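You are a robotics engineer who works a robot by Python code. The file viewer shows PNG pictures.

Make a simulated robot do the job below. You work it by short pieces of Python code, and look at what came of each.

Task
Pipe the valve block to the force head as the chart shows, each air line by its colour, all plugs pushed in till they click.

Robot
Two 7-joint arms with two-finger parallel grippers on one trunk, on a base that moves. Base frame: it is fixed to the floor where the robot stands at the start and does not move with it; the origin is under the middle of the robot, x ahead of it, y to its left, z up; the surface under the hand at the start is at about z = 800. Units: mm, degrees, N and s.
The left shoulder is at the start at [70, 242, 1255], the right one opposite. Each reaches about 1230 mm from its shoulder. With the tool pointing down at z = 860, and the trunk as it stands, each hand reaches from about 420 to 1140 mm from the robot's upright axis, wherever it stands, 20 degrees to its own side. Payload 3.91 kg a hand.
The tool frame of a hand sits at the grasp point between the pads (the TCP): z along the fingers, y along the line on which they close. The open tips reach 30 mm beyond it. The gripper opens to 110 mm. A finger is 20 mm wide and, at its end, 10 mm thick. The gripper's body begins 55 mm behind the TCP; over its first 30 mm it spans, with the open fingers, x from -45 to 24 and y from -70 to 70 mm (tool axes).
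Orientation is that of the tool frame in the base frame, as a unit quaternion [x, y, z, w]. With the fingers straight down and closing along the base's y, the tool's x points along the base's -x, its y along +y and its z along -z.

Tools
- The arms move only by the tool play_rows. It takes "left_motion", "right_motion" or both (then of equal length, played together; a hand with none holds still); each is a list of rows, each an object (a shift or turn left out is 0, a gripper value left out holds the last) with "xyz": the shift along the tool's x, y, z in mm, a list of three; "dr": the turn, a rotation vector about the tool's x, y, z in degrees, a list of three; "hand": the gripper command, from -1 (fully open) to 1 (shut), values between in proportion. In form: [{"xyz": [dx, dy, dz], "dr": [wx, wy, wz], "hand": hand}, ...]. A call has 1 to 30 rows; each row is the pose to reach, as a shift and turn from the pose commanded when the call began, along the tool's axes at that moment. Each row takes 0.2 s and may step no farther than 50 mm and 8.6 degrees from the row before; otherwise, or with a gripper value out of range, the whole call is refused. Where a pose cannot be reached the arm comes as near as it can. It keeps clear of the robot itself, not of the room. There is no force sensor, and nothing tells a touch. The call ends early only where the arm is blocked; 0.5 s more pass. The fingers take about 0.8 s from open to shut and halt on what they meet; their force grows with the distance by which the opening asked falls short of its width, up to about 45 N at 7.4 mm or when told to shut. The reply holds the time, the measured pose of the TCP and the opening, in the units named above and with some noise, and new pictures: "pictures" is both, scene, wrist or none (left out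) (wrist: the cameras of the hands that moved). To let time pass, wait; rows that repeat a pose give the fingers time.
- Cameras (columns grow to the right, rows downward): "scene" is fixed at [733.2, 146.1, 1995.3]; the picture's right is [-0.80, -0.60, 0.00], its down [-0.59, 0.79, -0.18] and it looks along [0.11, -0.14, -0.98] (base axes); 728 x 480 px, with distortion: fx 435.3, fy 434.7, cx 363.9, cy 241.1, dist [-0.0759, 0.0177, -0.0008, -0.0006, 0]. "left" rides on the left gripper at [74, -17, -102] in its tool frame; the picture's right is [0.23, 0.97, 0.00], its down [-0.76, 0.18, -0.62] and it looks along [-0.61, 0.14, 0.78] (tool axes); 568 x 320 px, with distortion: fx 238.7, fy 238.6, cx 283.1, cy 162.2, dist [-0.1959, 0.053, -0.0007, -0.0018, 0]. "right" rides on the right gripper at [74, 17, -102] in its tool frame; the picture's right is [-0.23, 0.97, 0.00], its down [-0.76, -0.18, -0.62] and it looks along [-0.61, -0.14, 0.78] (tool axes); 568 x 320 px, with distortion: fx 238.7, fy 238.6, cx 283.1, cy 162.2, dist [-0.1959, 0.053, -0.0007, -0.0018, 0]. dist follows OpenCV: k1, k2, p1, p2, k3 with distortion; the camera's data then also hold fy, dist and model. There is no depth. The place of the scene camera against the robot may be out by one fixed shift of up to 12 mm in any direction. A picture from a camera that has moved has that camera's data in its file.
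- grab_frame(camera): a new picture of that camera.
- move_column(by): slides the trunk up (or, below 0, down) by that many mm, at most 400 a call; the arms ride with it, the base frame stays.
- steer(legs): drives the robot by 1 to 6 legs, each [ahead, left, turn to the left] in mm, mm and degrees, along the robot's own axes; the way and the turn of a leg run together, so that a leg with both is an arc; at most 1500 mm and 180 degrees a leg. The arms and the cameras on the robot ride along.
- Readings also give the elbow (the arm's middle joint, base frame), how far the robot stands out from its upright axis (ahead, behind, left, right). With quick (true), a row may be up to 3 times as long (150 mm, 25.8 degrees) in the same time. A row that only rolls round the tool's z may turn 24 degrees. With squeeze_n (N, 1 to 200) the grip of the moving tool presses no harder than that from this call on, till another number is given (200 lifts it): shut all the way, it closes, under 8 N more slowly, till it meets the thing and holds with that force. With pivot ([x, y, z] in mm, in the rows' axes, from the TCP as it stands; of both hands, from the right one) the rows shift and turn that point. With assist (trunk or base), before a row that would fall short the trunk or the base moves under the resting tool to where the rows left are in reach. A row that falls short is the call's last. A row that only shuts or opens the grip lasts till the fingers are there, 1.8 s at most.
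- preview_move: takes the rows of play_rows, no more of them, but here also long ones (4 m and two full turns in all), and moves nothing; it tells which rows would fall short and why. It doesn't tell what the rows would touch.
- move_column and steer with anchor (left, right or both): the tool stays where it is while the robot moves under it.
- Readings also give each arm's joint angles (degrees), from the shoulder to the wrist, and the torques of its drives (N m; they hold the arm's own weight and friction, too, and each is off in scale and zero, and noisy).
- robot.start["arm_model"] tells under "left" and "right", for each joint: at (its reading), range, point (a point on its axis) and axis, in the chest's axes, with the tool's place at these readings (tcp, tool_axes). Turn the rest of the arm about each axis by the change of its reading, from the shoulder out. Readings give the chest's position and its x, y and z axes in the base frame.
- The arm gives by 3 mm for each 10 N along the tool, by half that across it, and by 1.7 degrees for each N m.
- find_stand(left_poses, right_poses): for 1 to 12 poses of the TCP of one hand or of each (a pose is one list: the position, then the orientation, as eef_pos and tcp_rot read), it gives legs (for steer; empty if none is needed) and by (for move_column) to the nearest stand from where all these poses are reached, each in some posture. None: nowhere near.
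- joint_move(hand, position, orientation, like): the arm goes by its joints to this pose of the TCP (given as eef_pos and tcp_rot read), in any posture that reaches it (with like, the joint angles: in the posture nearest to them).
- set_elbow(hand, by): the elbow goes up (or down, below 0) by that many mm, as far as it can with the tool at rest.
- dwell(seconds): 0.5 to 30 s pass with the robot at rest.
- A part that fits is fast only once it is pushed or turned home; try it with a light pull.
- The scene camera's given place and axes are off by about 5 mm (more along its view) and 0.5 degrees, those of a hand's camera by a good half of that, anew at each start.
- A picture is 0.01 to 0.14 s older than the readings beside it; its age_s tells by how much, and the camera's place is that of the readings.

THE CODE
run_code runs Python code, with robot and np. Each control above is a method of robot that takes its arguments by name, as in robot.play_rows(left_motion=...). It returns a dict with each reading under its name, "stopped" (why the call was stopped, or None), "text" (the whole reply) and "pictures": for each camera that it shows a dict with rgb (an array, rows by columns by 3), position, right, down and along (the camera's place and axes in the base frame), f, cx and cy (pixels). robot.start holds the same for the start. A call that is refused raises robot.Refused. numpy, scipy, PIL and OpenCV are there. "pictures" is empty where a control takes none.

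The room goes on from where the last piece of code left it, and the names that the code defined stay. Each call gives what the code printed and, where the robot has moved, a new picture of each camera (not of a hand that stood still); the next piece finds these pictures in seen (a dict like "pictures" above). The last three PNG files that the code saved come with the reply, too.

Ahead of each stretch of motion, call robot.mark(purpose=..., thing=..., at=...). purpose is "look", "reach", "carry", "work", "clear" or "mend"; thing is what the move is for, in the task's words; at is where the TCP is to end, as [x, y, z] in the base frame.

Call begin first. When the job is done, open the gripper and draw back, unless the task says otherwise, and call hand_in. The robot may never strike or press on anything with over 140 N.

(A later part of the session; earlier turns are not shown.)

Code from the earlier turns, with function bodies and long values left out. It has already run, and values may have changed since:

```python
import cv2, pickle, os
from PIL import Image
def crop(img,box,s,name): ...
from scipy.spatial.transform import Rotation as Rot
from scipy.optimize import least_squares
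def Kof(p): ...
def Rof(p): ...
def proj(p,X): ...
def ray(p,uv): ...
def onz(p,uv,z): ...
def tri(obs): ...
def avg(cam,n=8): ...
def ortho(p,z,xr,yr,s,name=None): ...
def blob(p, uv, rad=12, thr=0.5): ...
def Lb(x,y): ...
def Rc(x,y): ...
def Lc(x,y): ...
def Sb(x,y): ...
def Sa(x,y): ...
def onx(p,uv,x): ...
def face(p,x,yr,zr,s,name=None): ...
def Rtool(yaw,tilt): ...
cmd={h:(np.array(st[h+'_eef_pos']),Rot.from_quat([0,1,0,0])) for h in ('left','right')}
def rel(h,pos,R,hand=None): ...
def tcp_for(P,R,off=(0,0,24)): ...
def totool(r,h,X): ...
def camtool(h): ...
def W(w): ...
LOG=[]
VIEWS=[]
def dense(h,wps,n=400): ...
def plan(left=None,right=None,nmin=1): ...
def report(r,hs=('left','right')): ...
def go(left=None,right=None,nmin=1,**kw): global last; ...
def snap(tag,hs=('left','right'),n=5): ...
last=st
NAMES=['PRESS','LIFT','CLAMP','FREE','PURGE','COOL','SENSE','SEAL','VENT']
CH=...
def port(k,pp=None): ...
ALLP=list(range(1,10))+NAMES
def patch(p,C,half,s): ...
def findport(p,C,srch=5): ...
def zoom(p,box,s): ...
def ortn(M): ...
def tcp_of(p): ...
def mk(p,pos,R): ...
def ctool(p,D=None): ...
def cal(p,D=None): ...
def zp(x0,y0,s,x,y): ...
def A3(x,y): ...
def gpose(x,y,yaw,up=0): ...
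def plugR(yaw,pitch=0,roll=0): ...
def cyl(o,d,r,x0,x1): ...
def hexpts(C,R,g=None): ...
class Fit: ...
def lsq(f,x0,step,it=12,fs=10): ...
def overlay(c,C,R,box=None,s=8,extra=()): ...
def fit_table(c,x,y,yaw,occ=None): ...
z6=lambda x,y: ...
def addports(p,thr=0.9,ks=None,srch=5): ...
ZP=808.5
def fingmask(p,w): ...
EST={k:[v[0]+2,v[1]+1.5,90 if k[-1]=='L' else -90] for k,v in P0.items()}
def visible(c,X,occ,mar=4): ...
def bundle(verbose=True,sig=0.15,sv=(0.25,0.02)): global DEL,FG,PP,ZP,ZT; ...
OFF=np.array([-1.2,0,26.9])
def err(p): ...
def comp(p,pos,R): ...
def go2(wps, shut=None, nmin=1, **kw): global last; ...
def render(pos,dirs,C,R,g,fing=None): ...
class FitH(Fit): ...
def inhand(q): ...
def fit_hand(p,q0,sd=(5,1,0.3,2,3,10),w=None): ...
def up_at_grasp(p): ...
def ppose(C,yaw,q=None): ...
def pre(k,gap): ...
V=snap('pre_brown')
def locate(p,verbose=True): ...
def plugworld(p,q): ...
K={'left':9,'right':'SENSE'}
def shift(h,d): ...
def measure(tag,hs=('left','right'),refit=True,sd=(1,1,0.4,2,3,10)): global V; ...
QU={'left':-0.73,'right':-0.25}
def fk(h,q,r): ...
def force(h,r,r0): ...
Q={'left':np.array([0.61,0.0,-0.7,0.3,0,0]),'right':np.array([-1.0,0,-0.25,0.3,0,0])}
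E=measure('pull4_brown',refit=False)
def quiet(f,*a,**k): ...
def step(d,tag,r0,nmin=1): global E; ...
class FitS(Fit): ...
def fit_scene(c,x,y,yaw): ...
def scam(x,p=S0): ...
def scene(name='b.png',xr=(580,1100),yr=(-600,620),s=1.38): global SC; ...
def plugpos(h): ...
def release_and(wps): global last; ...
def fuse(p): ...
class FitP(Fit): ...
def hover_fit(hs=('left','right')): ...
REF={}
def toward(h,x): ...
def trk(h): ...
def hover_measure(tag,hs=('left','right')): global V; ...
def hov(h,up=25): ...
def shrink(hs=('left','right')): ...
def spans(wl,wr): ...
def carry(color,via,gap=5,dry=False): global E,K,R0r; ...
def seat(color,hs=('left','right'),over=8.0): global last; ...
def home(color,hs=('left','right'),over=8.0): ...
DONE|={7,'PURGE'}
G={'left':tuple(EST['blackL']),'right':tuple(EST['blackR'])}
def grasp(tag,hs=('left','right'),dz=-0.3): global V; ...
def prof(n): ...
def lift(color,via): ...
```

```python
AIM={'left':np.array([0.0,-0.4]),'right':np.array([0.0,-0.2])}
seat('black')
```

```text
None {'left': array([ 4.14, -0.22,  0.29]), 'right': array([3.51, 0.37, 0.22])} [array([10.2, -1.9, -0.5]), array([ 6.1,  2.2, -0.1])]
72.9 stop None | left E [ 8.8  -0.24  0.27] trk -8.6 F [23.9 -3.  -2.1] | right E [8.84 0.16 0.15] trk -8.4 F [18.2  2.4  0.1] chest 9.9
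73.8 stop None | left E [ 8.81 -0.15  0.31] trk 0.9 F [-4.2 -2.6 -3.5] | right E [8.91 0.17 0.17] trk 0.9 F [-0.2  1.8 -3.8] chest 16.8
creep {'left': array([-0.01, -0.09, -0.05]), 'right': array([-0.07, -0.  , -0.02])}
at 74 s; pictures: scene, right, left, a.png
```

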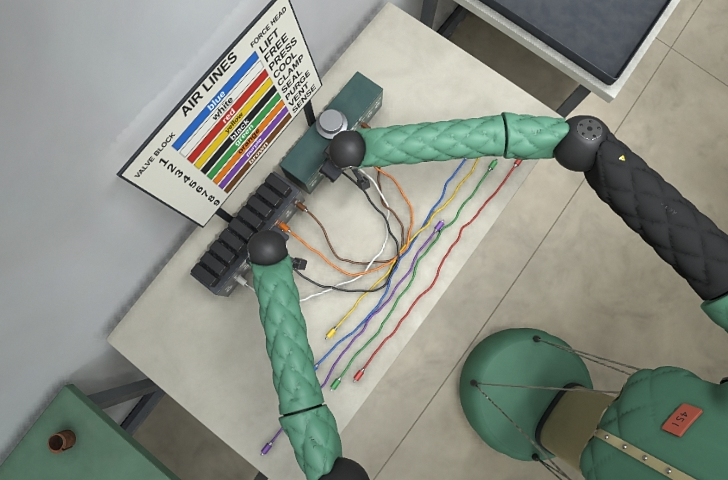

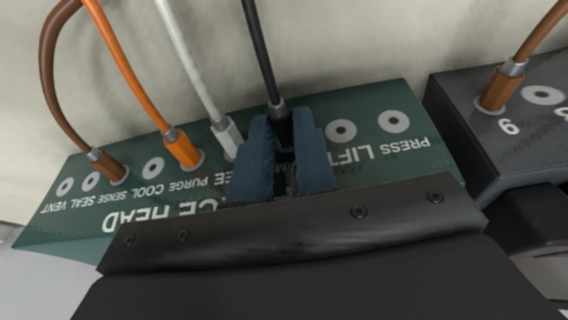

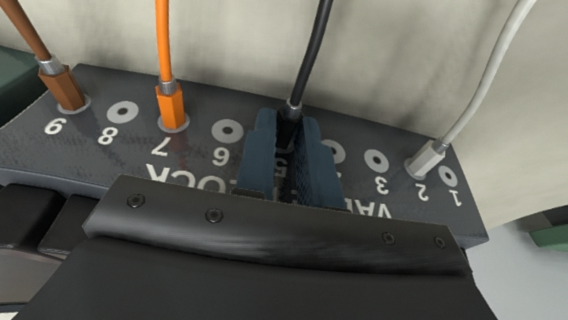

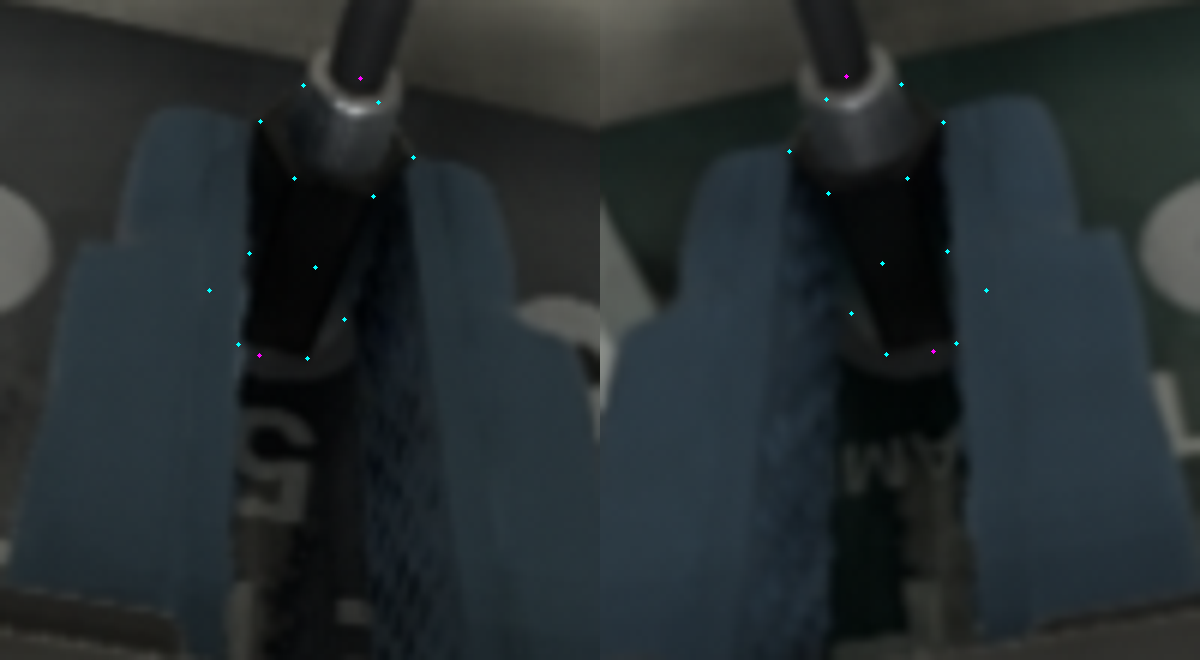

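```python
DONE|={5,'CLAMP'}; del EST['blackL'],EST['blackR']
LZ=21.0
def lab_c(k): return port(k)+[0,0,LZ]
def lab_h(k): return (17,8) if isinstance(k,str) else (10,9)
def rect(c,C,hy,hz,s=4):
    Y,Z=np.meshgrid(C[1]-np.arange(-hy*s,hy*s+1)/s,C[2]-np.arange(-hz*s,hz*s+1)/s)
    uv=proj(c,np.c_[np.full(Y.size,C[0]),Y.ravel(),Z.ravel()]).astype(np.float32)
    return cv2.remap(c['rgb'].astype(np.float32).mean(2),uv[:,0].reshape(Y.shape),uv[:,1].reshape(Y.shape),cv2.INTER_CUBIC),uv
def clearview(c,occ,C,hy,hz):
    X=np.array([C+[0,a*hy,b*hz] for a in(-1,-.5,0,.5,1) for b in(-1,1)]); return visible(c,X,occ,2)
TPL={};best={}
for p in VIEWS:
    if len(p.get('ports',{}))<4: continue
    c=quiet(locate,p)[2]; occ=fingmask(p,p['read'][p['h']+'_grip_width'])
    for k in ALLP:
        d=np.linalg.norm(lab_c(k)-c['position'])
        if d<best.get(k,(1e9,))[0] and clearview(c,occ,lab_c(k),*lab_h(k)): best[k]=(d,p['tag'],p['h']); TPL[k]=rect(c,lab_c(k),*lab_h(k))[0]
print(best)
im=np.vstack([np.hstack([np.pad(TPL[k],((0,73-TPL[k].shape[0]),(0,140-TPL[k].shape[1]))) for k in ks]) for ks in (range(1,10),NAMES)])
Image.fromarray(im.clip(0,255).astype(np.uint8)).save('c.png')
def findlabel(c,k,occ,srch=3):
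    C=lab_c(k); hy,hz=lab_h(k); s=4
    if not clearview(c,occ,C,hy,hz): return None
    g=rect(c,C,hy+srch,hz+srch)[0]; m=cv2.matchTemplate(g,TPL[k],cv2.TM_CCOEFF_NORMED); _,sc_,_,(u,v)=cv2.minMaxLoc(m)
    if not(0<u<m.shape[1]-1 and 0<v<m.shape[0]-1): return None
    du=(m[v,u-1]-m[v,u+1])/(2*(m[v,u-1]-2*m[v,u]+m[v,u+1])); dv=(m[v-1,u]-m[v+1,u])/(2*(m[v-1,u]-2*m[v,u]+m[v+1,u]))
    return proj(c,C+np.array([0,srch-(u+du)/s,srch-(v+dv)/s]))[0],sc_
def marks(p):
    c=cal(p); occ=fingmask(p,p['read'][p['h']+'_grip_width']); p['ports']={};p['labels']={}
    for k in ALLP:
        d=np.linalg.norm(port(k)-c['position'])
        if d>330: continue
        if k not in DONE:
            f=findport(c,port(k),4)
            if f and f[1]>0.94: p['ports'][k]=f[0]
        f=findlabel(c,k,occ)
        if f and f[1]>0.85: p['labels'][k]=f[0]
def locate(p,verbose=True,use=(1,1)):
    c=cal(p); a=list(p['ports']) if use[0] else []; b=list(p.get('labels',{})) if use[1] else []
    X=np.array([port(k) for k in a]+[lab_c(k) for k in b]); U=np.array([p['ports'][k] for k in a]+[p['labels'][k] for k in b]); sg=np.array([.12]*len(a)+[.17]*len(b))[:,None]
    def cam(x): return mk(p,c['position']+x[:3],Rot.from_rotvec(x[3:],degrees=True).apply(Rof(c)))
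    s=least_squares(lambda x:np.r_[((proj(cam(x),X)-U)/sg).ravel(),x[:3]/0.8,x[3:]/0.08],np.zeros(6),loss='soft_l1')
    c2=cam(s.x); ct=ctool(p); Rt=Rof(c2).T@Rof(ct); pos=c2['position']-Rt@ct['position']
    if verbose: print('  locate',p['h'],len(a),len(b),s.x,'rms',round(np.sqrt(np.mean((proj(c2,X)-U)**2)),2))
    return pos,Rot.from_matrix(Rt),c2
def measure(tag,hs=('left','right'),refit=False):
    global V
    V=snap(tag,hs); E={}
    for h in hs:
        marks(V[h]); tip,ax,pos=plugworld(V[h],Q[h]); E[h]=tip-port(K[h])
        print(h,'tip-port',E[h],'axis',np.degrees(ax[1:]),'track',pos-cmd[h][0],'q',Q[h])
    Image.fromarray(np.hstack([overlay(ctool(V[h]),*inhand(Q[h]),box=(235,90,335,200),s=5) for h in hs])).save('a.png')
    return E
for h in V:
    marks(V[h]); print(locate(V[h],True,(1,0))[0],locate(V[h],True,(0,1))[0])
scene()
for k in ['yellowL','yellowR','blueR']: f=fit_scene(SC,*EST[k]); print(k,f,EST[k])
```

```text
{1: (np.float64(277.303520894901), 'push', 'left'), 2: (np.float64(247.50309025795752), 'push', 'left'), 3: (np.float64(219.5649008161744), 'push', 'left'), 4: (np.float64(159.01971194480956), 'push', 'left'), 5: (np.float64(172.86400616298334), 'push', 'left'), 6: (np.float64(194.59842950332066), 'pull', 'left'), 7: (np.float64(173.19471499350686), 'pull', 'left'), 8: (np.float64(356.50585161436356), 'A', 'left'), 9: (np.float64(155.9280298698411), 'push', 'left'), 'COOL': (np.float64(172.31327547987203), 'push', 'right'), 'SENSE': (np.float64(171.76030835588207), 'push', 'right'), 'SEAL': (np.float64(193.13232531644468), 'push', 'right'), 'VENT': (np.float64(170.00072550003617), 'push', 'right'), 'LIFT': (np.float64(157.04756010535644), 'push', 'right'), 'CLAMP': (np.float64(155.60182283787586), 'push', 'right'), 'FREE': (np.float64(170.80226437581294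), 'in', 'right'), 'PURGE': (np.float64(154.82676950945844), 'in', 'right'), 'PRESS': (np.float64(155.50920104221555), 'push', 'left')}
  locate left 3 0 [ 0.42  0.1  -0.12 -0.04 -0.   -0.02] rms 0.05
  locate left 0 6 [ 0.53 -0.29 -0.15  0.02 -0.    0.04] rms 0.09
[1040.68  164.63  871.06] [1040.78  164.44  871.05]
  locate right 5 0 [-0.31 -0.71 -0.69  0.02  0.02  0.03] rms 0.1
  locate right 0 7 [-0.43 -0.75 -0.58  0.02  0.02  0.05] rms 0.06
[1038.71 -122.6   872.02] [1038.59 -122.62  872.13]
yellowL [778.43 237.82  85.34   6.05] [np.float64(778.8167377885079), np.float64(237.3443547011908), 85.24139220211825]
yellowR [ 737.11 -505.33 -107.85   12.82] [np.float64(735.1908615655811), np.float64(-503.5277029598838), -92.14794288687335]
blueR [ 761.83 -382.91 -130.47   10.61] [np.float64(772.03506024517), np.float64(-394.150269649726), -88.46780257610101]
at 74 s; pictures: c.png, b.png
```

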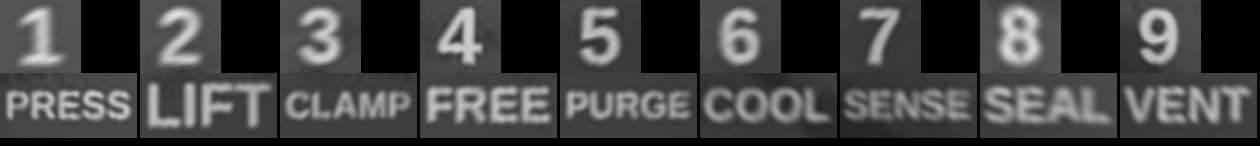

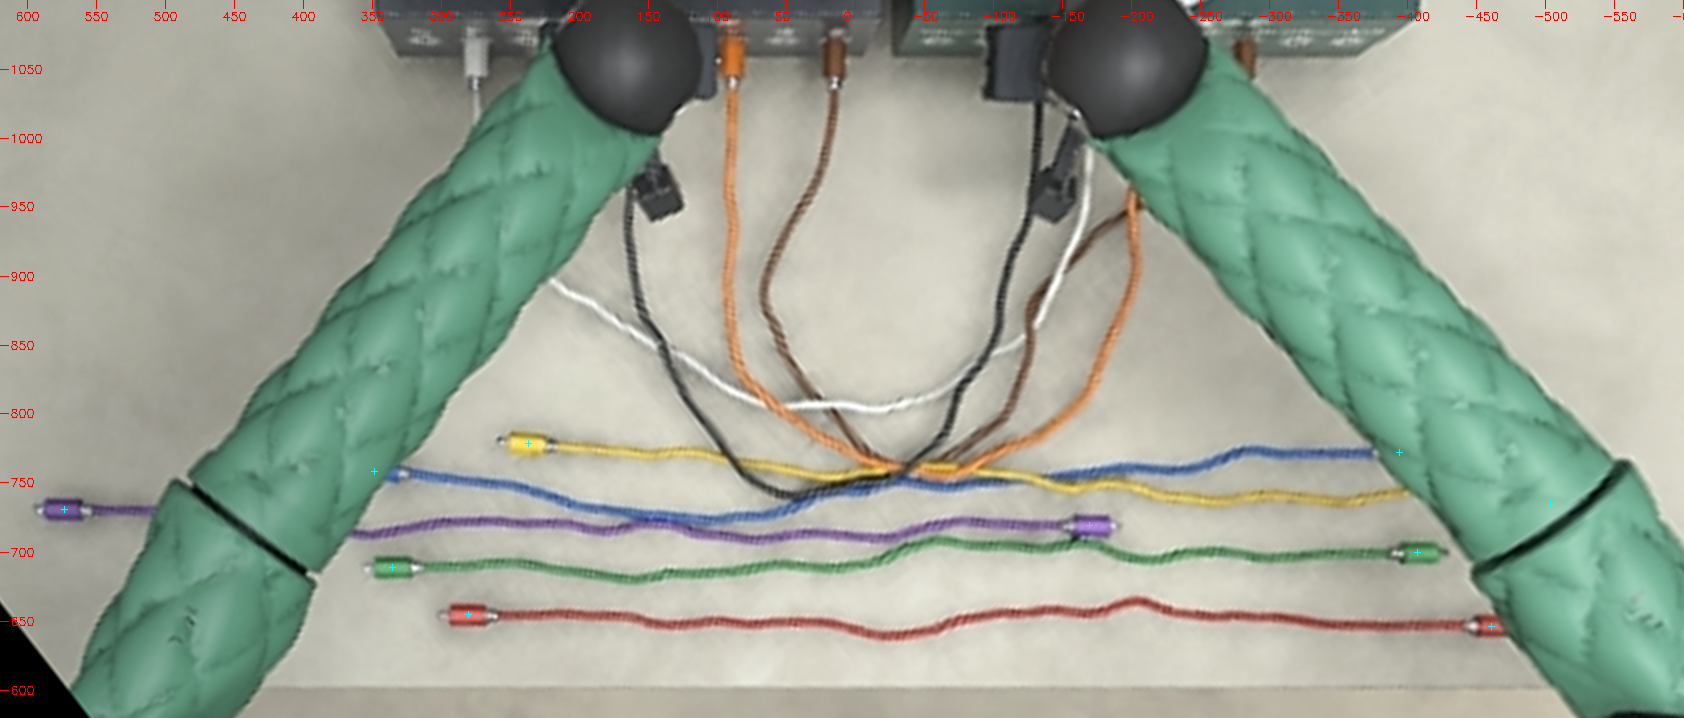

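```python
def hov(h,up=25):
    p,R=gpose(*G[h],up); return p-np.array([-1.5,2.0,1.5]),R
G={'left':(778.6,237.6,85.3),'right':tuple(EST['yellowR'])}
robot.mark(purpose='reach',thing='yellow air line, both plugs',at=[float(v) for v in gpose(*G['left'])[0]])
release_and({'left':[ppose([940,190,900],25),ppose([800,232,865],76),hov('left')],
             'right':[ppose([950,-240,905],-22),ppose([765,-470,868],-83),hov('right')]})
hover_measure('hov_yellow')
```

```text
t 78.4 stopped: None
left pos [777.8 228.7 858.8] err [-1.6   1.64  2.  ] rot err [ 0.28 -0.14 -0.23] w 25.3 q [67.1, 42.0, -81.1, 100.0, -118.1, 98.7, -38.1] tq [46.77, 6.57, 18.48, 4.95, 0.16, -0.11, 0.08]
right pos [ 733.6 -493.9  859.4] err [-3.41  3.07  2.6 ] rot err [ 0.15 -0.04  0.11] w 25.3 q [67.5, 64.2, -83.0, 101.7, -114.9, 89.1, -48.4] tq [43.7, 5.22, 19.16, 4.61, -0.58, 0.46, 0.01]
left guess [778.6 237.6  85.3] fit [779.32 239.64  85.21   6.03] track [-1.5   2.    1.93] cam-reading [ 0.19  0.72 -0.13]
right guess [ 735.2 -503.5  -92.1] fit [ 735.98 -502.57  -93.12    7.19] track [-3.08  2.68  2.67] cam-reading [ 0.67 -0.77  0.14]
at 78 s; pictures: scene, right, left, a.png
```

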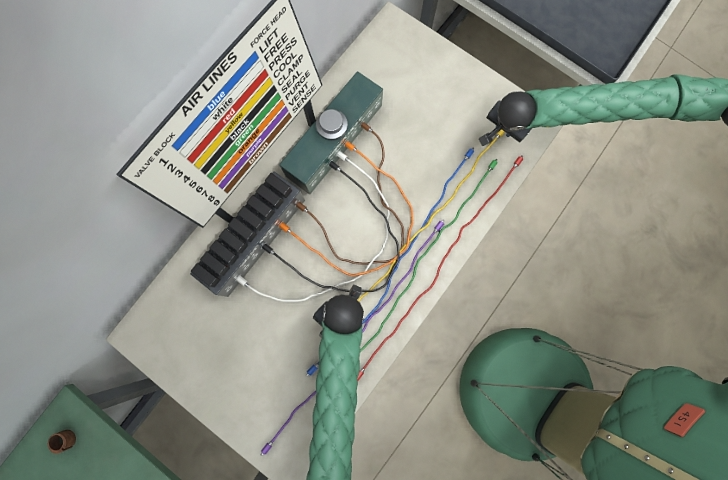

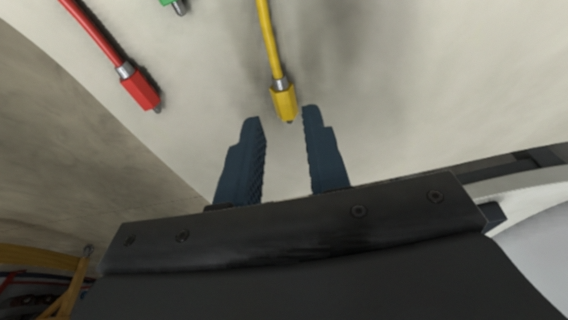

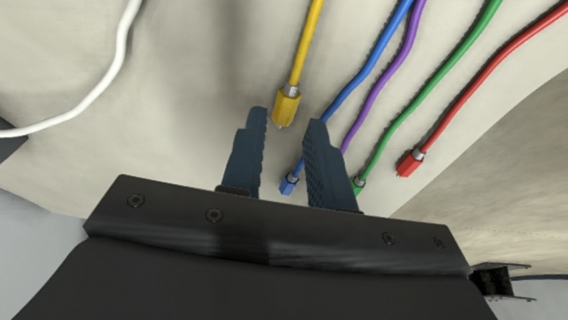

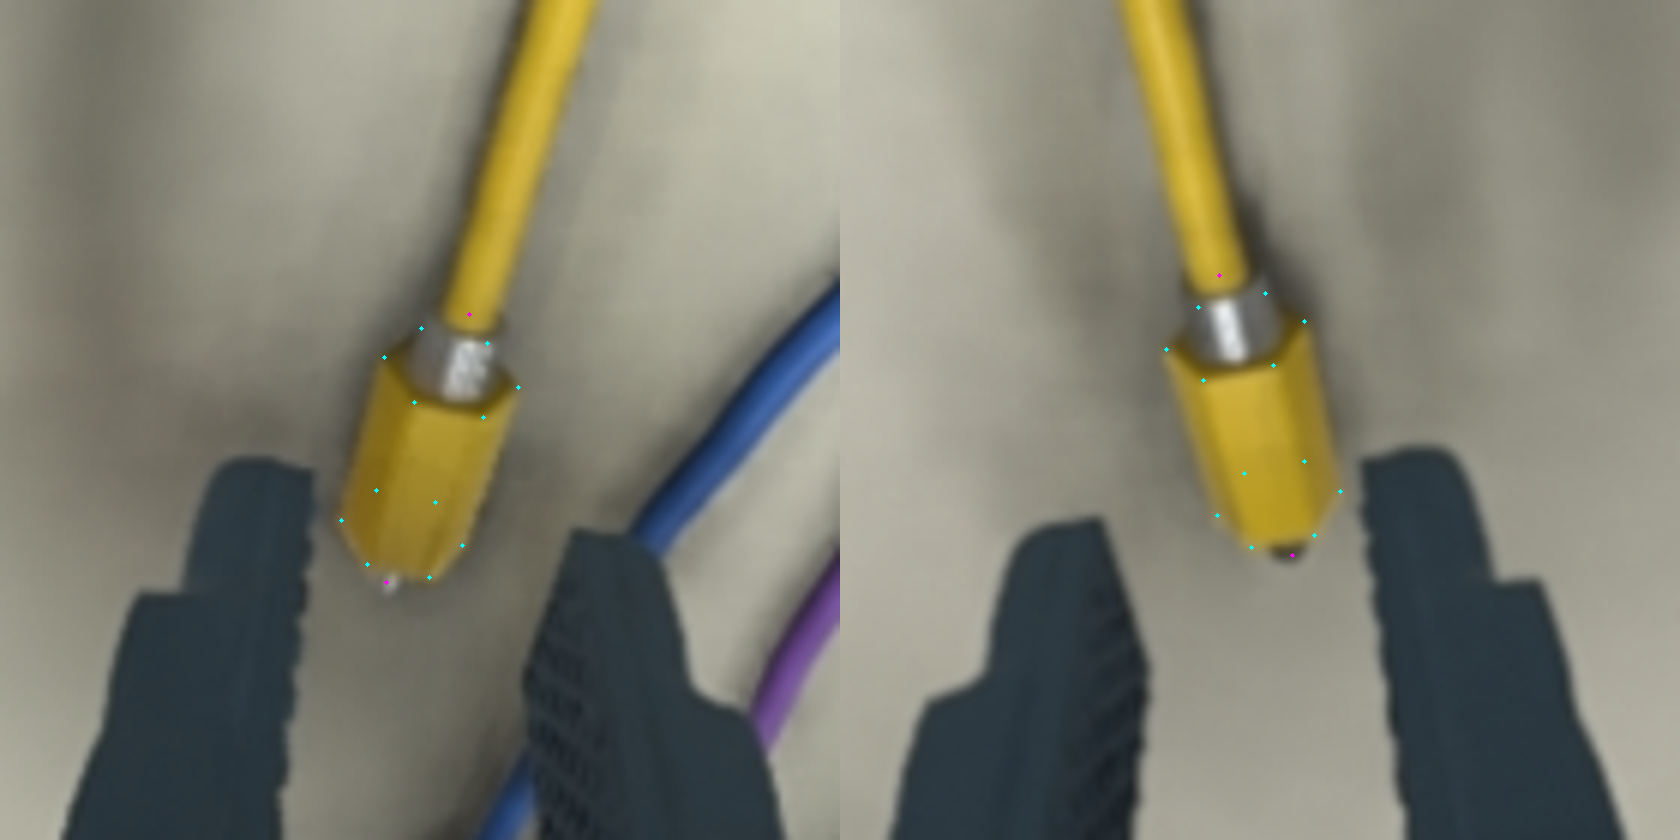

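```python
grasp('grip_yellow')
via={'left':[([755,234,875],88),([700,228,940],85)],'right':[([725,-497,875],-90),([700,-490,940],-85)]}
rows,_=plan(*[[ppose(*v) for v in via[h]] for h in ('left','right')])
print(robot.preview_move(left_motion=rows['left'],right_motion=rows['right'])['text'])
```

```text
t 80.0 stopped: None
left pos [777.7 230.  832.8] err [-2.41  0.9   1.73] rot err [ 0.15 -0.06  0.1 ] w 14.2 q [65.7, 41.6, -81.8, 98.7, -119.2, 97.0, -37.8] tq [45.54, 6.77, 17.5, 5.45, 0.11, -0.1, -0.04]
right pos [ 737.3 -495.   832. ] err [-2.23  1.7   1.66] rot err [0.19 0.25 0.04] w 14.4 q [65.8, 63.2, -83.4, 99.7, -115.6, 87.5, -47.6] tq [44.44, 6.13, 19.74, 4.88, -0.69, 0.31, 0.17]
left miss [-0.11 -1.13 -0.73] q [ 0.31 -0.09  0.53  0.93  0.49  1.95] 5.9
right miss [ 0.47 -1.49 -0.36] q [-0.28 -0.34  0.36  0.42  1.4   0.89] 7.2
every row is in reach
at 80 s; pictures: scene, right, left, a.png
```

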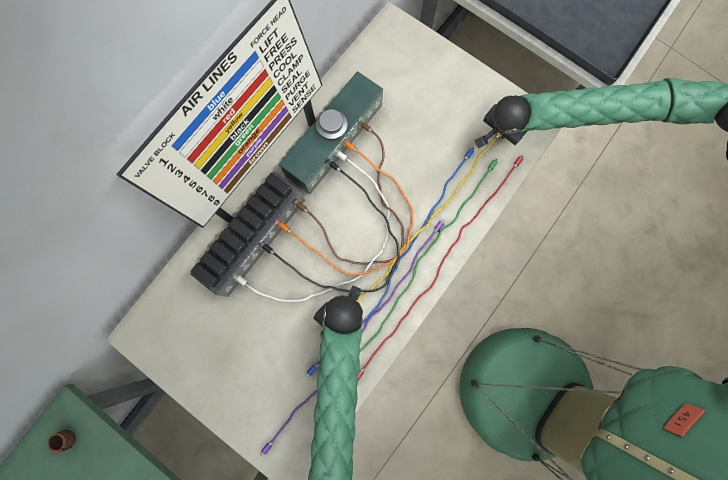

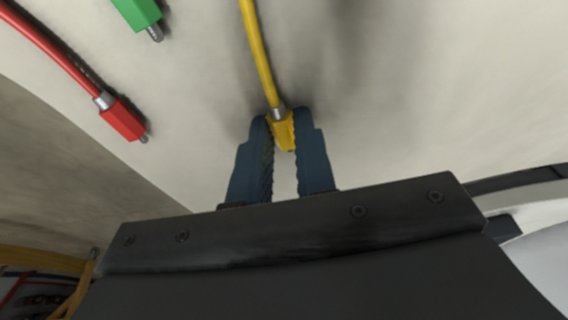

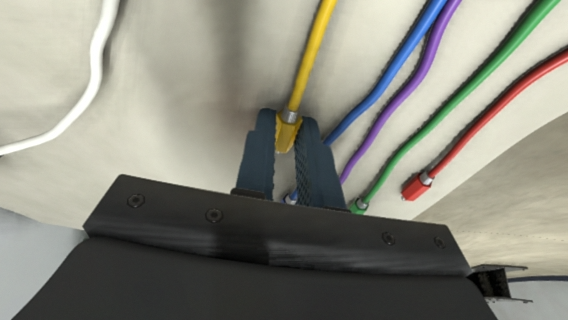

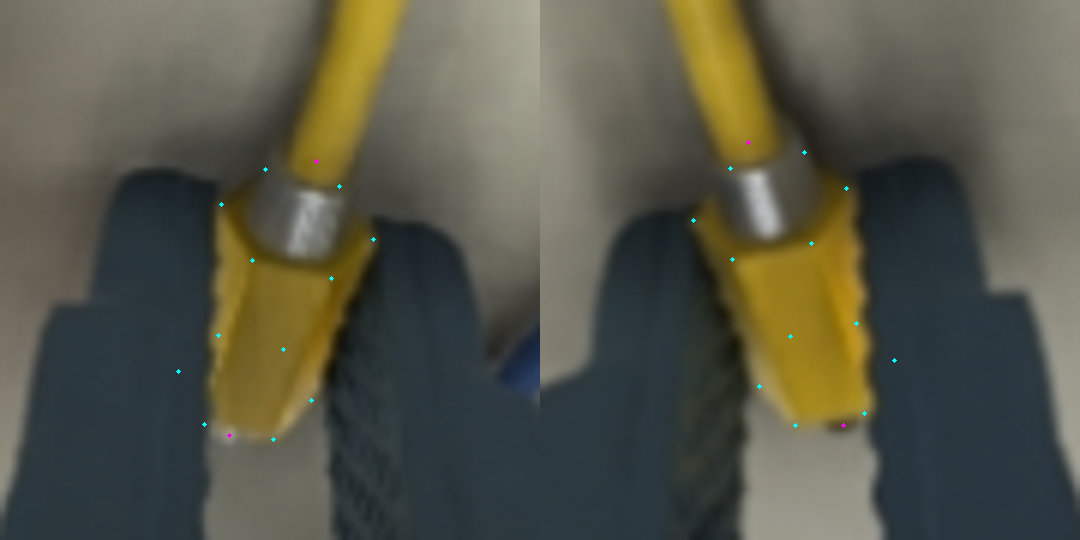

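```python
lift('yellow',via)
```

```text
span 744 [740. 734. 727. 721. 718.]
t 82.2 stopped: None
left pos [695.3 219.4 967.1] err [-3.95 -0.06  1.57] rot err [-0.3  -0.01 -0.08] w 14.2 q [76.3, 47.4, -84.5, 114.9, -108.4, 103.3, -28.9] tq [42.92, 4.33, 18.37, 2.66, 0.33, 0.22, 0.09]
right pos [ 697.2 -479.5  966.8] err [-2.05  1.96  1.27] rot err [-0.2   0.3   0.11] w 14.4 q [73.3, 69.0, -80.8, 111.7, -111.0, 95.9, -53.0] tq [38.96, 3.9, 18.39, 3.78, -0.76, 0.24, 0.06]
at 82 s; pictures: scene, right, left, b.png
```

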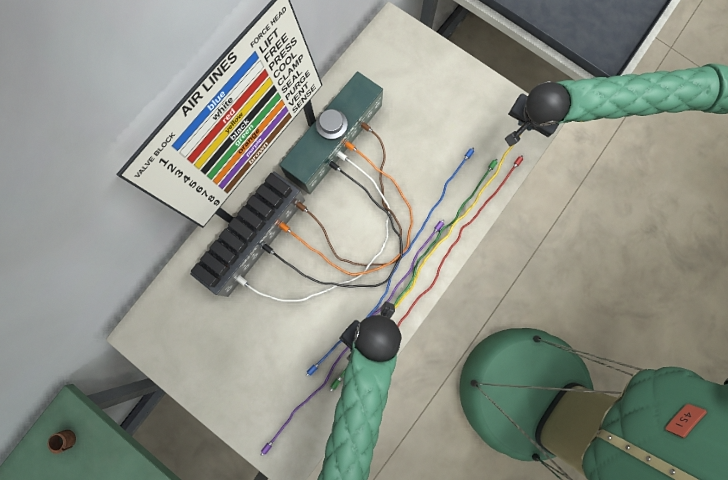

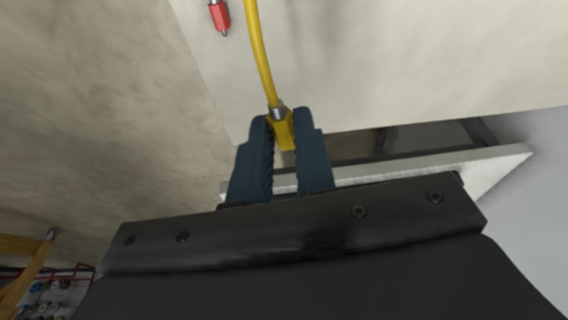

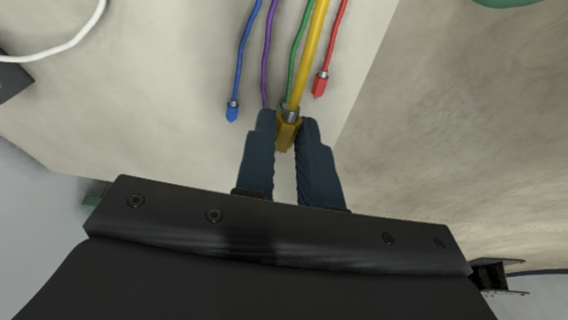

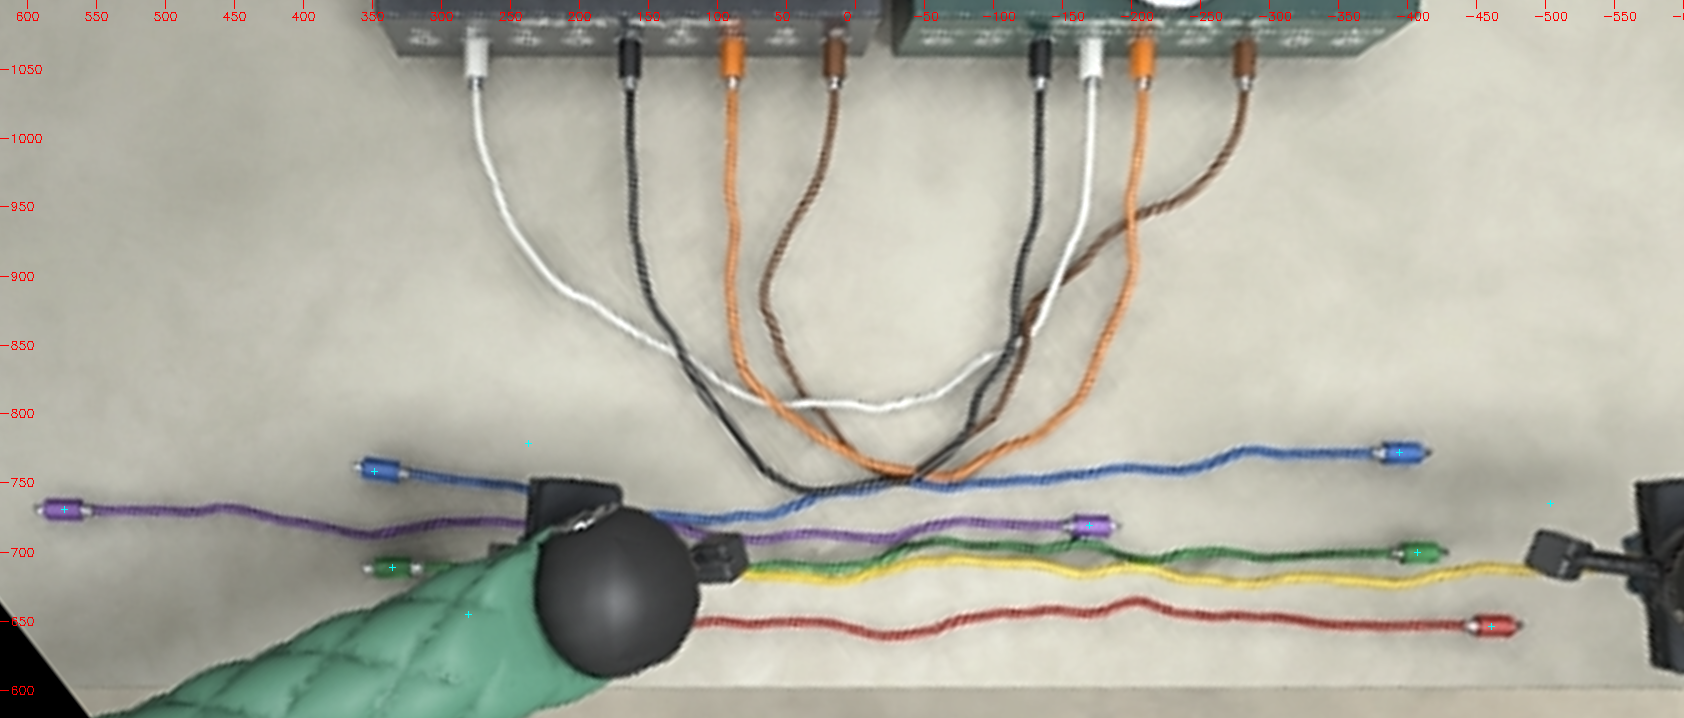

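```python
TRK={'left':np.array([-1.2,1.8,1.0]),'right':np.array([-1.0,1.3,1.5])}
carry('yellow',{'left':[([850,238,950],68),([945,222,925],26),([998,202,875],0),([1020,199,853],0)],
               'right':[([850,-440,950],-66),([945,-315,925],-24),([998,-238,878],0),([1020,-232,855],0)]})
```

```text
span 718 [715. 707. 696. 676. 656. 630. 603. 573. 544. 513. 478. 447. 432. 431. 431.]
t 86.4 stopped: None
left pos [1023.6  197.3  871.9] err [-1.64 -1.47  2.55] rot err [ 0.23 -0.21  0.03] w 14.2 q [77.1, 29.1, -88.4, 66.9, -109.8, 68.4, -138.8] tq [56.79, 3.45, 17.14, 2.72, 0.02, -0.28, -0.08]
right pos [1022.5 -231.7  870.6] err [-3.12  0.18  1.56] rot err [-0.11  0.26 -0.02] w 14.4 q [74.8, 31.2, -84.5, 67.1, -111.4, 69.6, -141.6] tq [66.68, -1.4, 17.91, 5.24, -0.56, -0.18, 0.0]
  locate left 3 5 [-0.18  0.95  0.38 -0.03 -0.01 -0.03] rms 0.07
left tip-port [-4.82 -3.27  2.95] axis [0.79 0.55] track [-1.04 -1.83  3.73] q [ 0.31 -0.09  0.53  0.93  0.49  1.95]
  locate right 4 4 [ 0.35  0.26 -0.56  0.08  0.01  0.  ] rms 0.05
right tip-port [-7.35 -0.29  0.69] axis [0.47 1.21] track [-3.26  0.85  1.74] q [-0.28 -0.34  0.36  0.42  1.4   0.89]
left refit [ 0.29 -0.12  0.84  0.75  0.97  1.95] 4.8
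right refit [-0.26  0.19  0.79  1.59  2.11 -1.68] 5.8
at 86 s; pictures: scene, right, left, a.png
```

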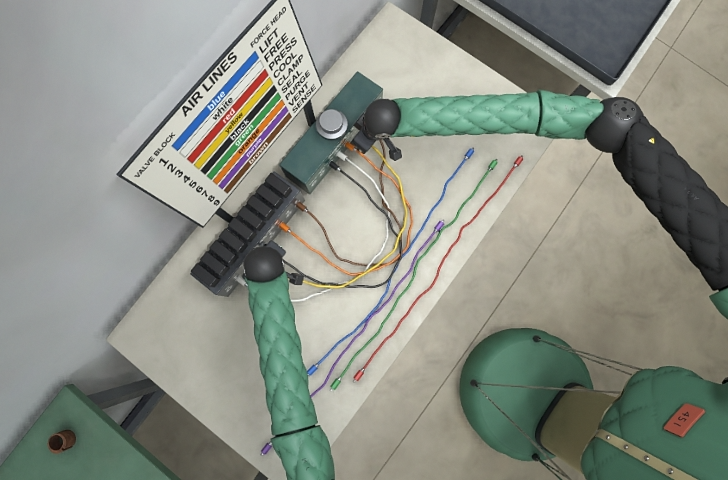

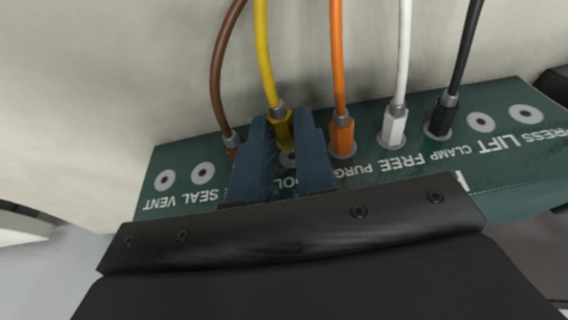

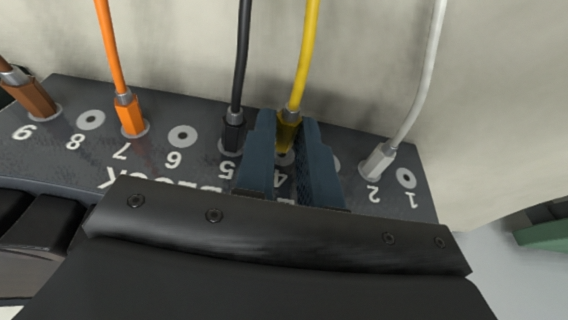

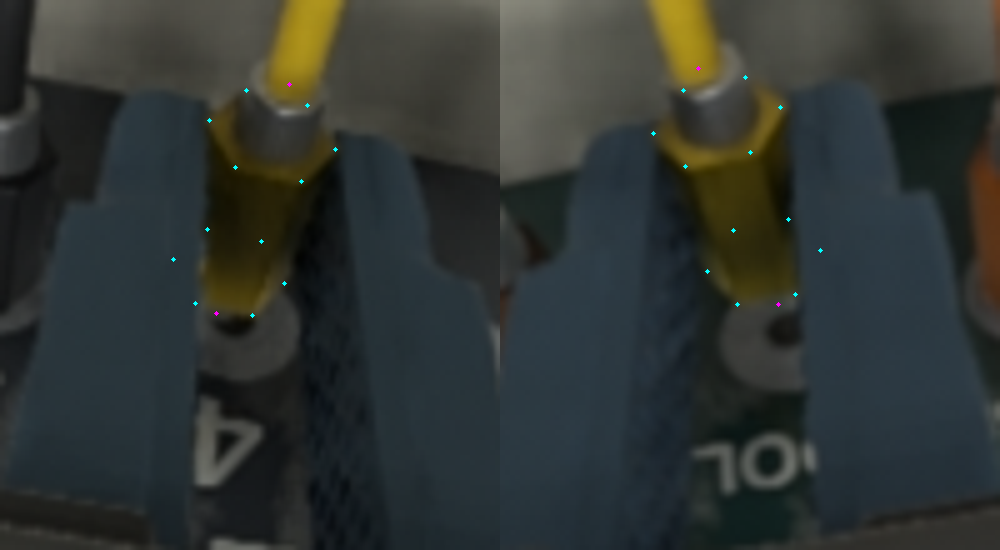

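```python
robot.mark(purpose='work',thing='push the yellow plugs in till they click',at=[float(v) for v in ppose(pre(4,-9.3),0)[0]])
AIM={'left':np.array([0.2,-0.2]),'right':np.array([0.0,0.0])}
step({'left':toward('left',-2.5)*[1,.75,.75],'right':toward('right',-2.5)},'mouth',R0r,3);
```

```text
87.4 stop None | left E [-2.9   0.1  -1.09] trk -1.4 F [-0.2 -0.9  1. ] | right E [-1.    0.22 -0.06] trk -1.7 F [-0.4 -0.3  1.8] chest 16.2
at 87 s; pictures: scene, right, left, a.png
```

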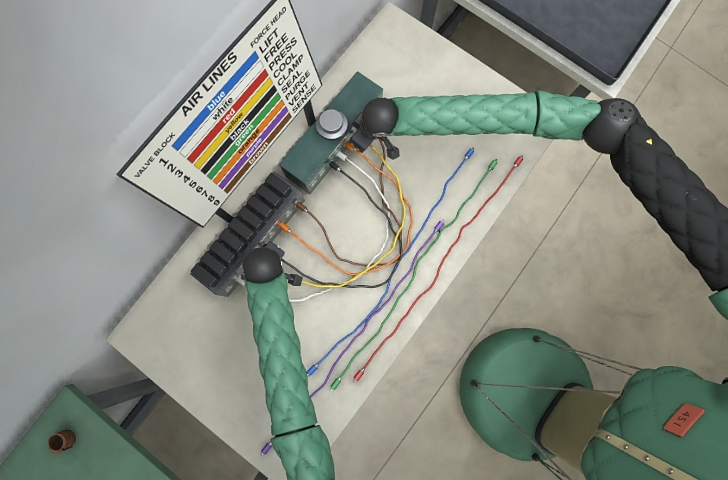

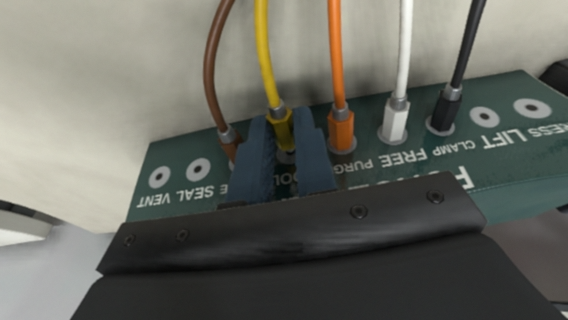

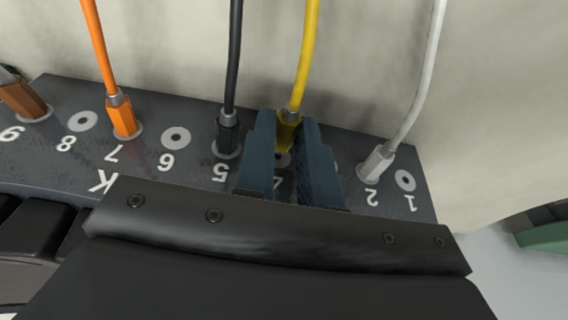

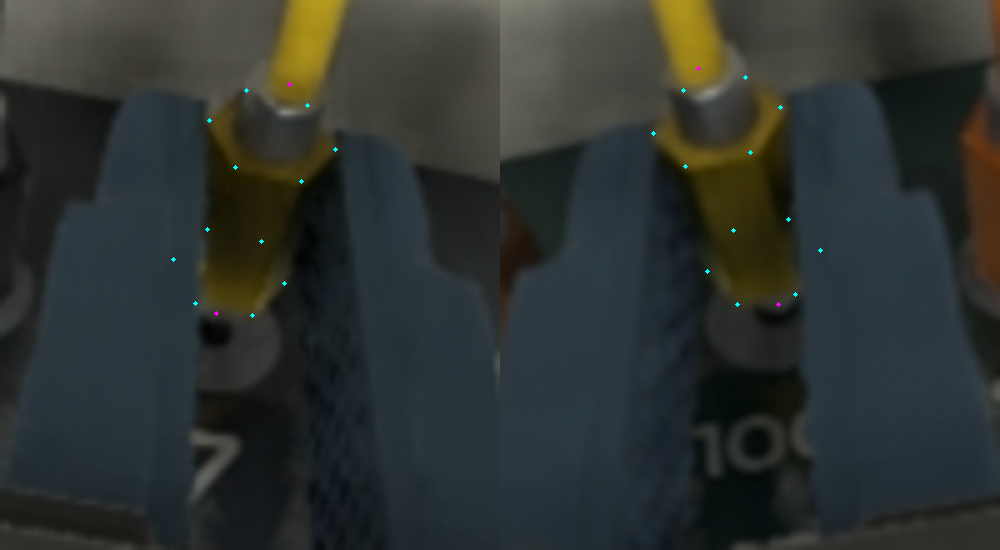

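```python
def seat(color,hs=('left','right'),over=8.0):
    robot.mark(purpose='work',thing=f'push the {color} plugs in till they click',at=[float(v) for v in ppose(pre(K[hs[0]],-9.3),0)[0]])
    d={h:toward(h,7.5) for h in hs}; rows={}
    for h in hs:
        a=max(-E[h][0]-1.5,0.8); p0,R_=cmd[h]; b=d[h][0]-a
        rows[h]=[rel(h,p0+[x,d[h][1]*f,d[h][2]*f],R_) for x,f in((a*.5,.8),(a,1),(a+.28*b,1),(a+.62*b,1),(a+b,1))]
    global last
    r=robot.play_rows(**{h+'_motion':v for h,v in rows.items()}); last=r; LOG.append(r)
    for h in hs: cmd[h]=shift(h,d[h])
    E.update(quiet(measure,'in',hs,refit=False)); print(r['stopped'],E,[force(h,last,R0r).round(1) for h in hs])
    if min(E[h][0] for h in hs)<2.5 or r['stopped']: print('NOT ENTERED'); return False
    return home(color,hs,over)
seat('yellow'); print({h:round(E[h][0]+1.25*E[h][2],2) for h in E})
scene()
```

```text
None {'left': array([4.32, 0.21, 0.3 ]), 'right': array([ 4.58,  0.04, -0.09])} [array([10.3, -0.2, -2.9]), array([5.6, 1.6, 1. ])]
89.5 stop None | left E [9.15 0.24 0.24] trk -8.3 F [18.7 -0.6 -1.1] | right E [ 9.89 -0.05 -0.18] trk -7.5 F [14.2  0.8  4.3] chest 11.1
90.5 stop None | left E [9.13 0.25 0.34] trk 0.8 F [-5.2  0.3 -4. ] | right E [ 9.87 -0.02 -0.05] trk 0.9 F [-2.7  2.3  0. ] chest 16.4
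creep {'left': array([ 0.02, -0.01, -0.1 ]), 'right': array([ 0.02, -0.03, -0.13])}
{'left': np.float64(9.56), 'right': np.float64(9.81)}
at 91 s; pictures: scene, right, left, a.png, b.png
```

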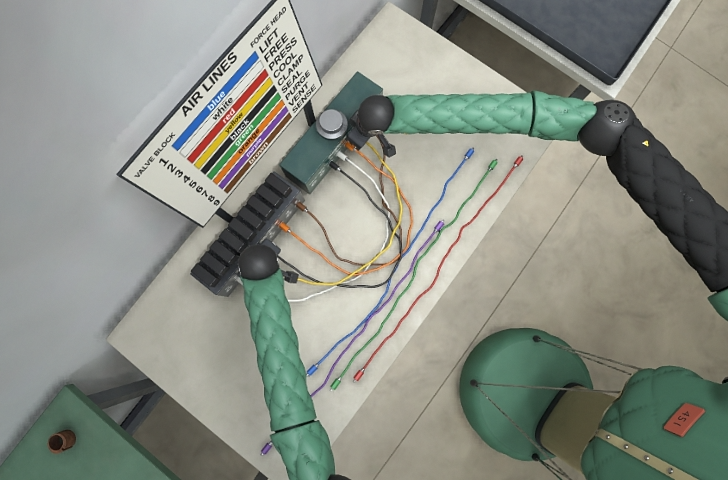

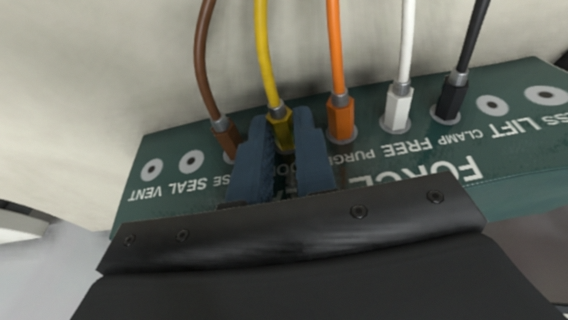

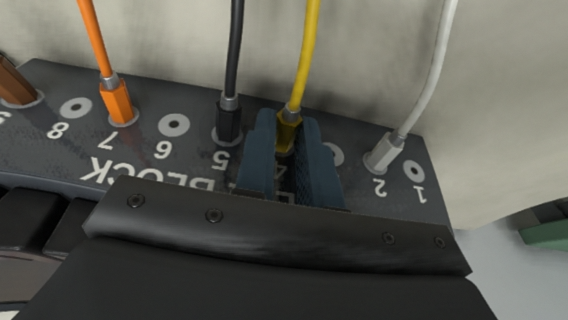

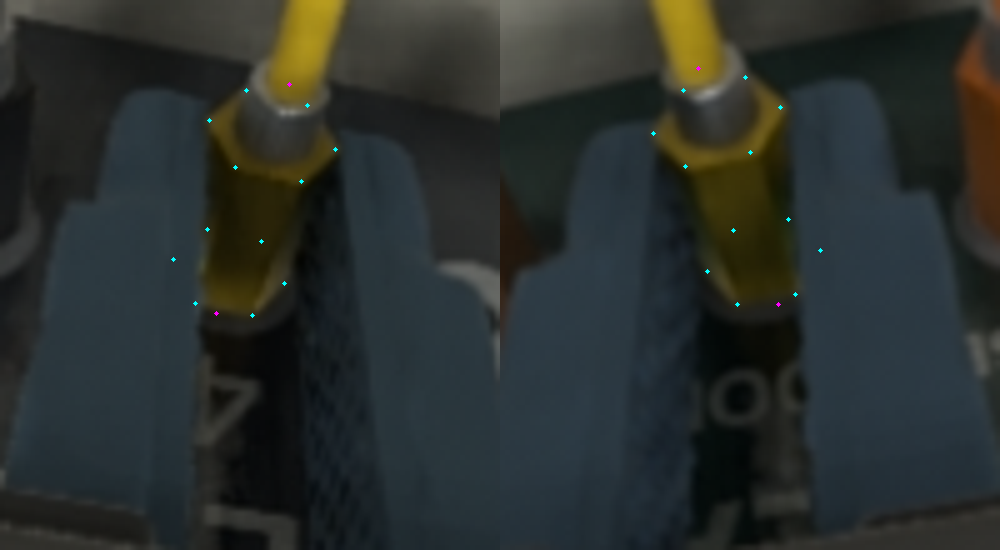

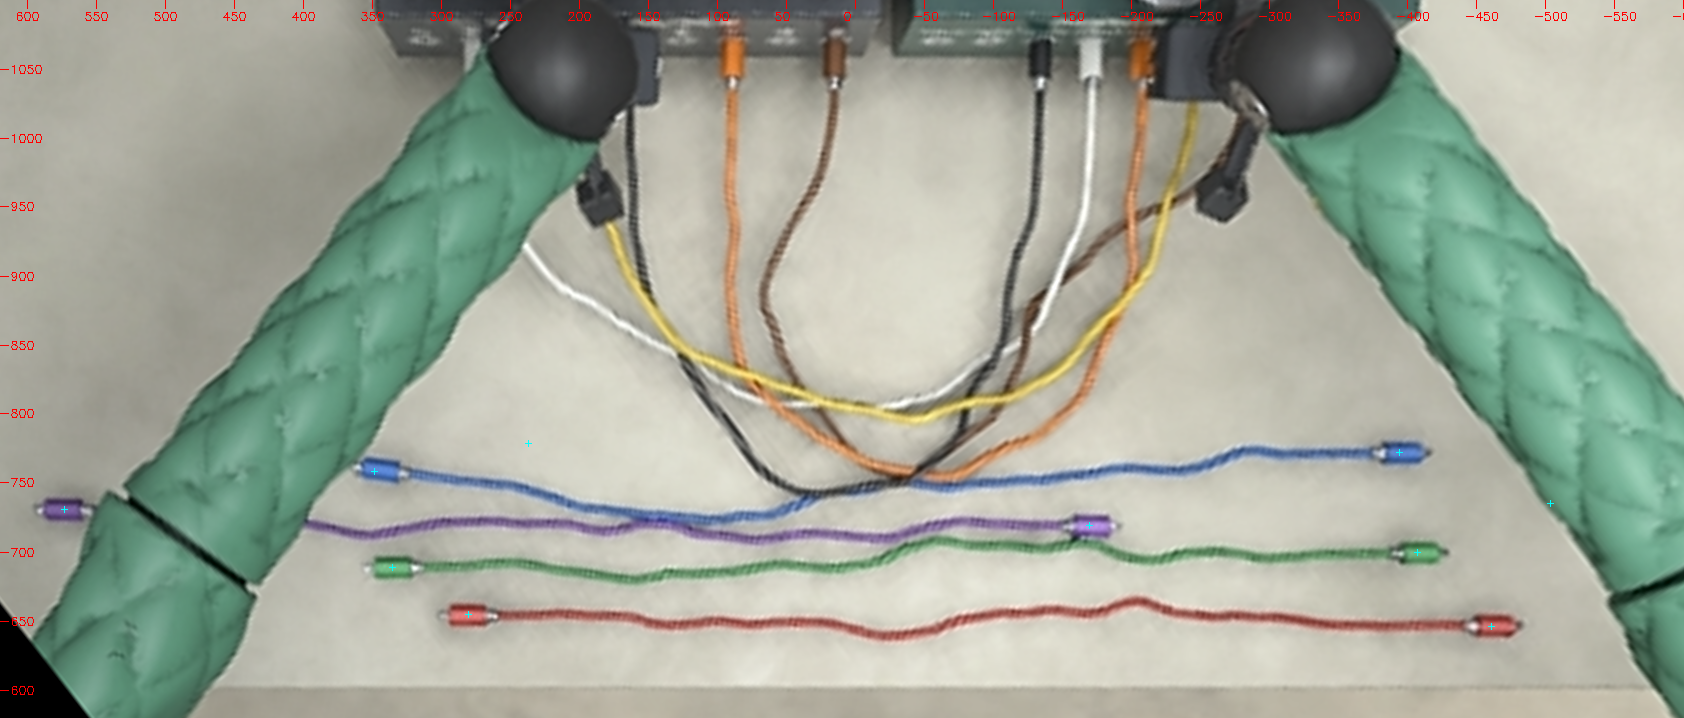

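```python
DONE|={4,'COOL'}; del EST['yellowL'],EST['yellowR']
G={'left':tuple(fit_scene(SC,758.5,345,84)[:3]),'right':tuple(fit_scene(SC,*EST['blueR'])[:3])}; print(G)
robot.mark(purpose='reach',thing='blue air line, both plugs',at=[float(v) for v in gpose(*G['left'])[0]])
release_and({'left':[ppose([940,250,900],25),ppose([780,333,865],76),hov('left')],
             'right':[ppose([945,-285,905],-26),ppose([792,-383,866],-80),hov('right')]})
hover_measure('hov_blue')
```

```text
{'left': (np.float64(759.8421689776858), np.float64(343.35355397729825), np.float64(82.3760599462189)), 'right': (np.float64(771.984995080504), np.float64(-394.64554821634124), np.float64(-89.86792493087313))}
t 94.8 stopped: None
left pos [759.4 333.3 857.1] err [-0.81  0.44  0.3 ] rot err [-0.04 -0.06 -0.08] w 25.4 q [71.6, 52.2, -88.2, 103.3, -115.8, 91.3, -44.5] tq [42.01, 8.67, 18.57, 3.13, 0.02, 0.01, 0.03]
right pos [ 771.8 -385.9  858.2] err [-1.67  2.18  1.4 ] rot err [0.06 0.21 0.17] w 25.3 q [67.2, 54.3, -81.5, 99.8, -116.2, 93.5, -44.4] tq [50.45, 4.25, 19.15, 5.78, -0.68, 0.25, 0.04]
left guess [759.8 343.4  82.4] fit [761.34 344.82  82.04   6.88] track [-0.78  0.63  0.32] cam-reading [0.04 0.39 0.05]
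right guess [ 772.  -394.6  -89.9] fit [ 772.79 -393.23  -89.67    6.19] track [-1.82  2.2   1.99] cam-reading [-0.31  0.05  1.19]
at 95 s; pictures: scene, right, left, a.png
```

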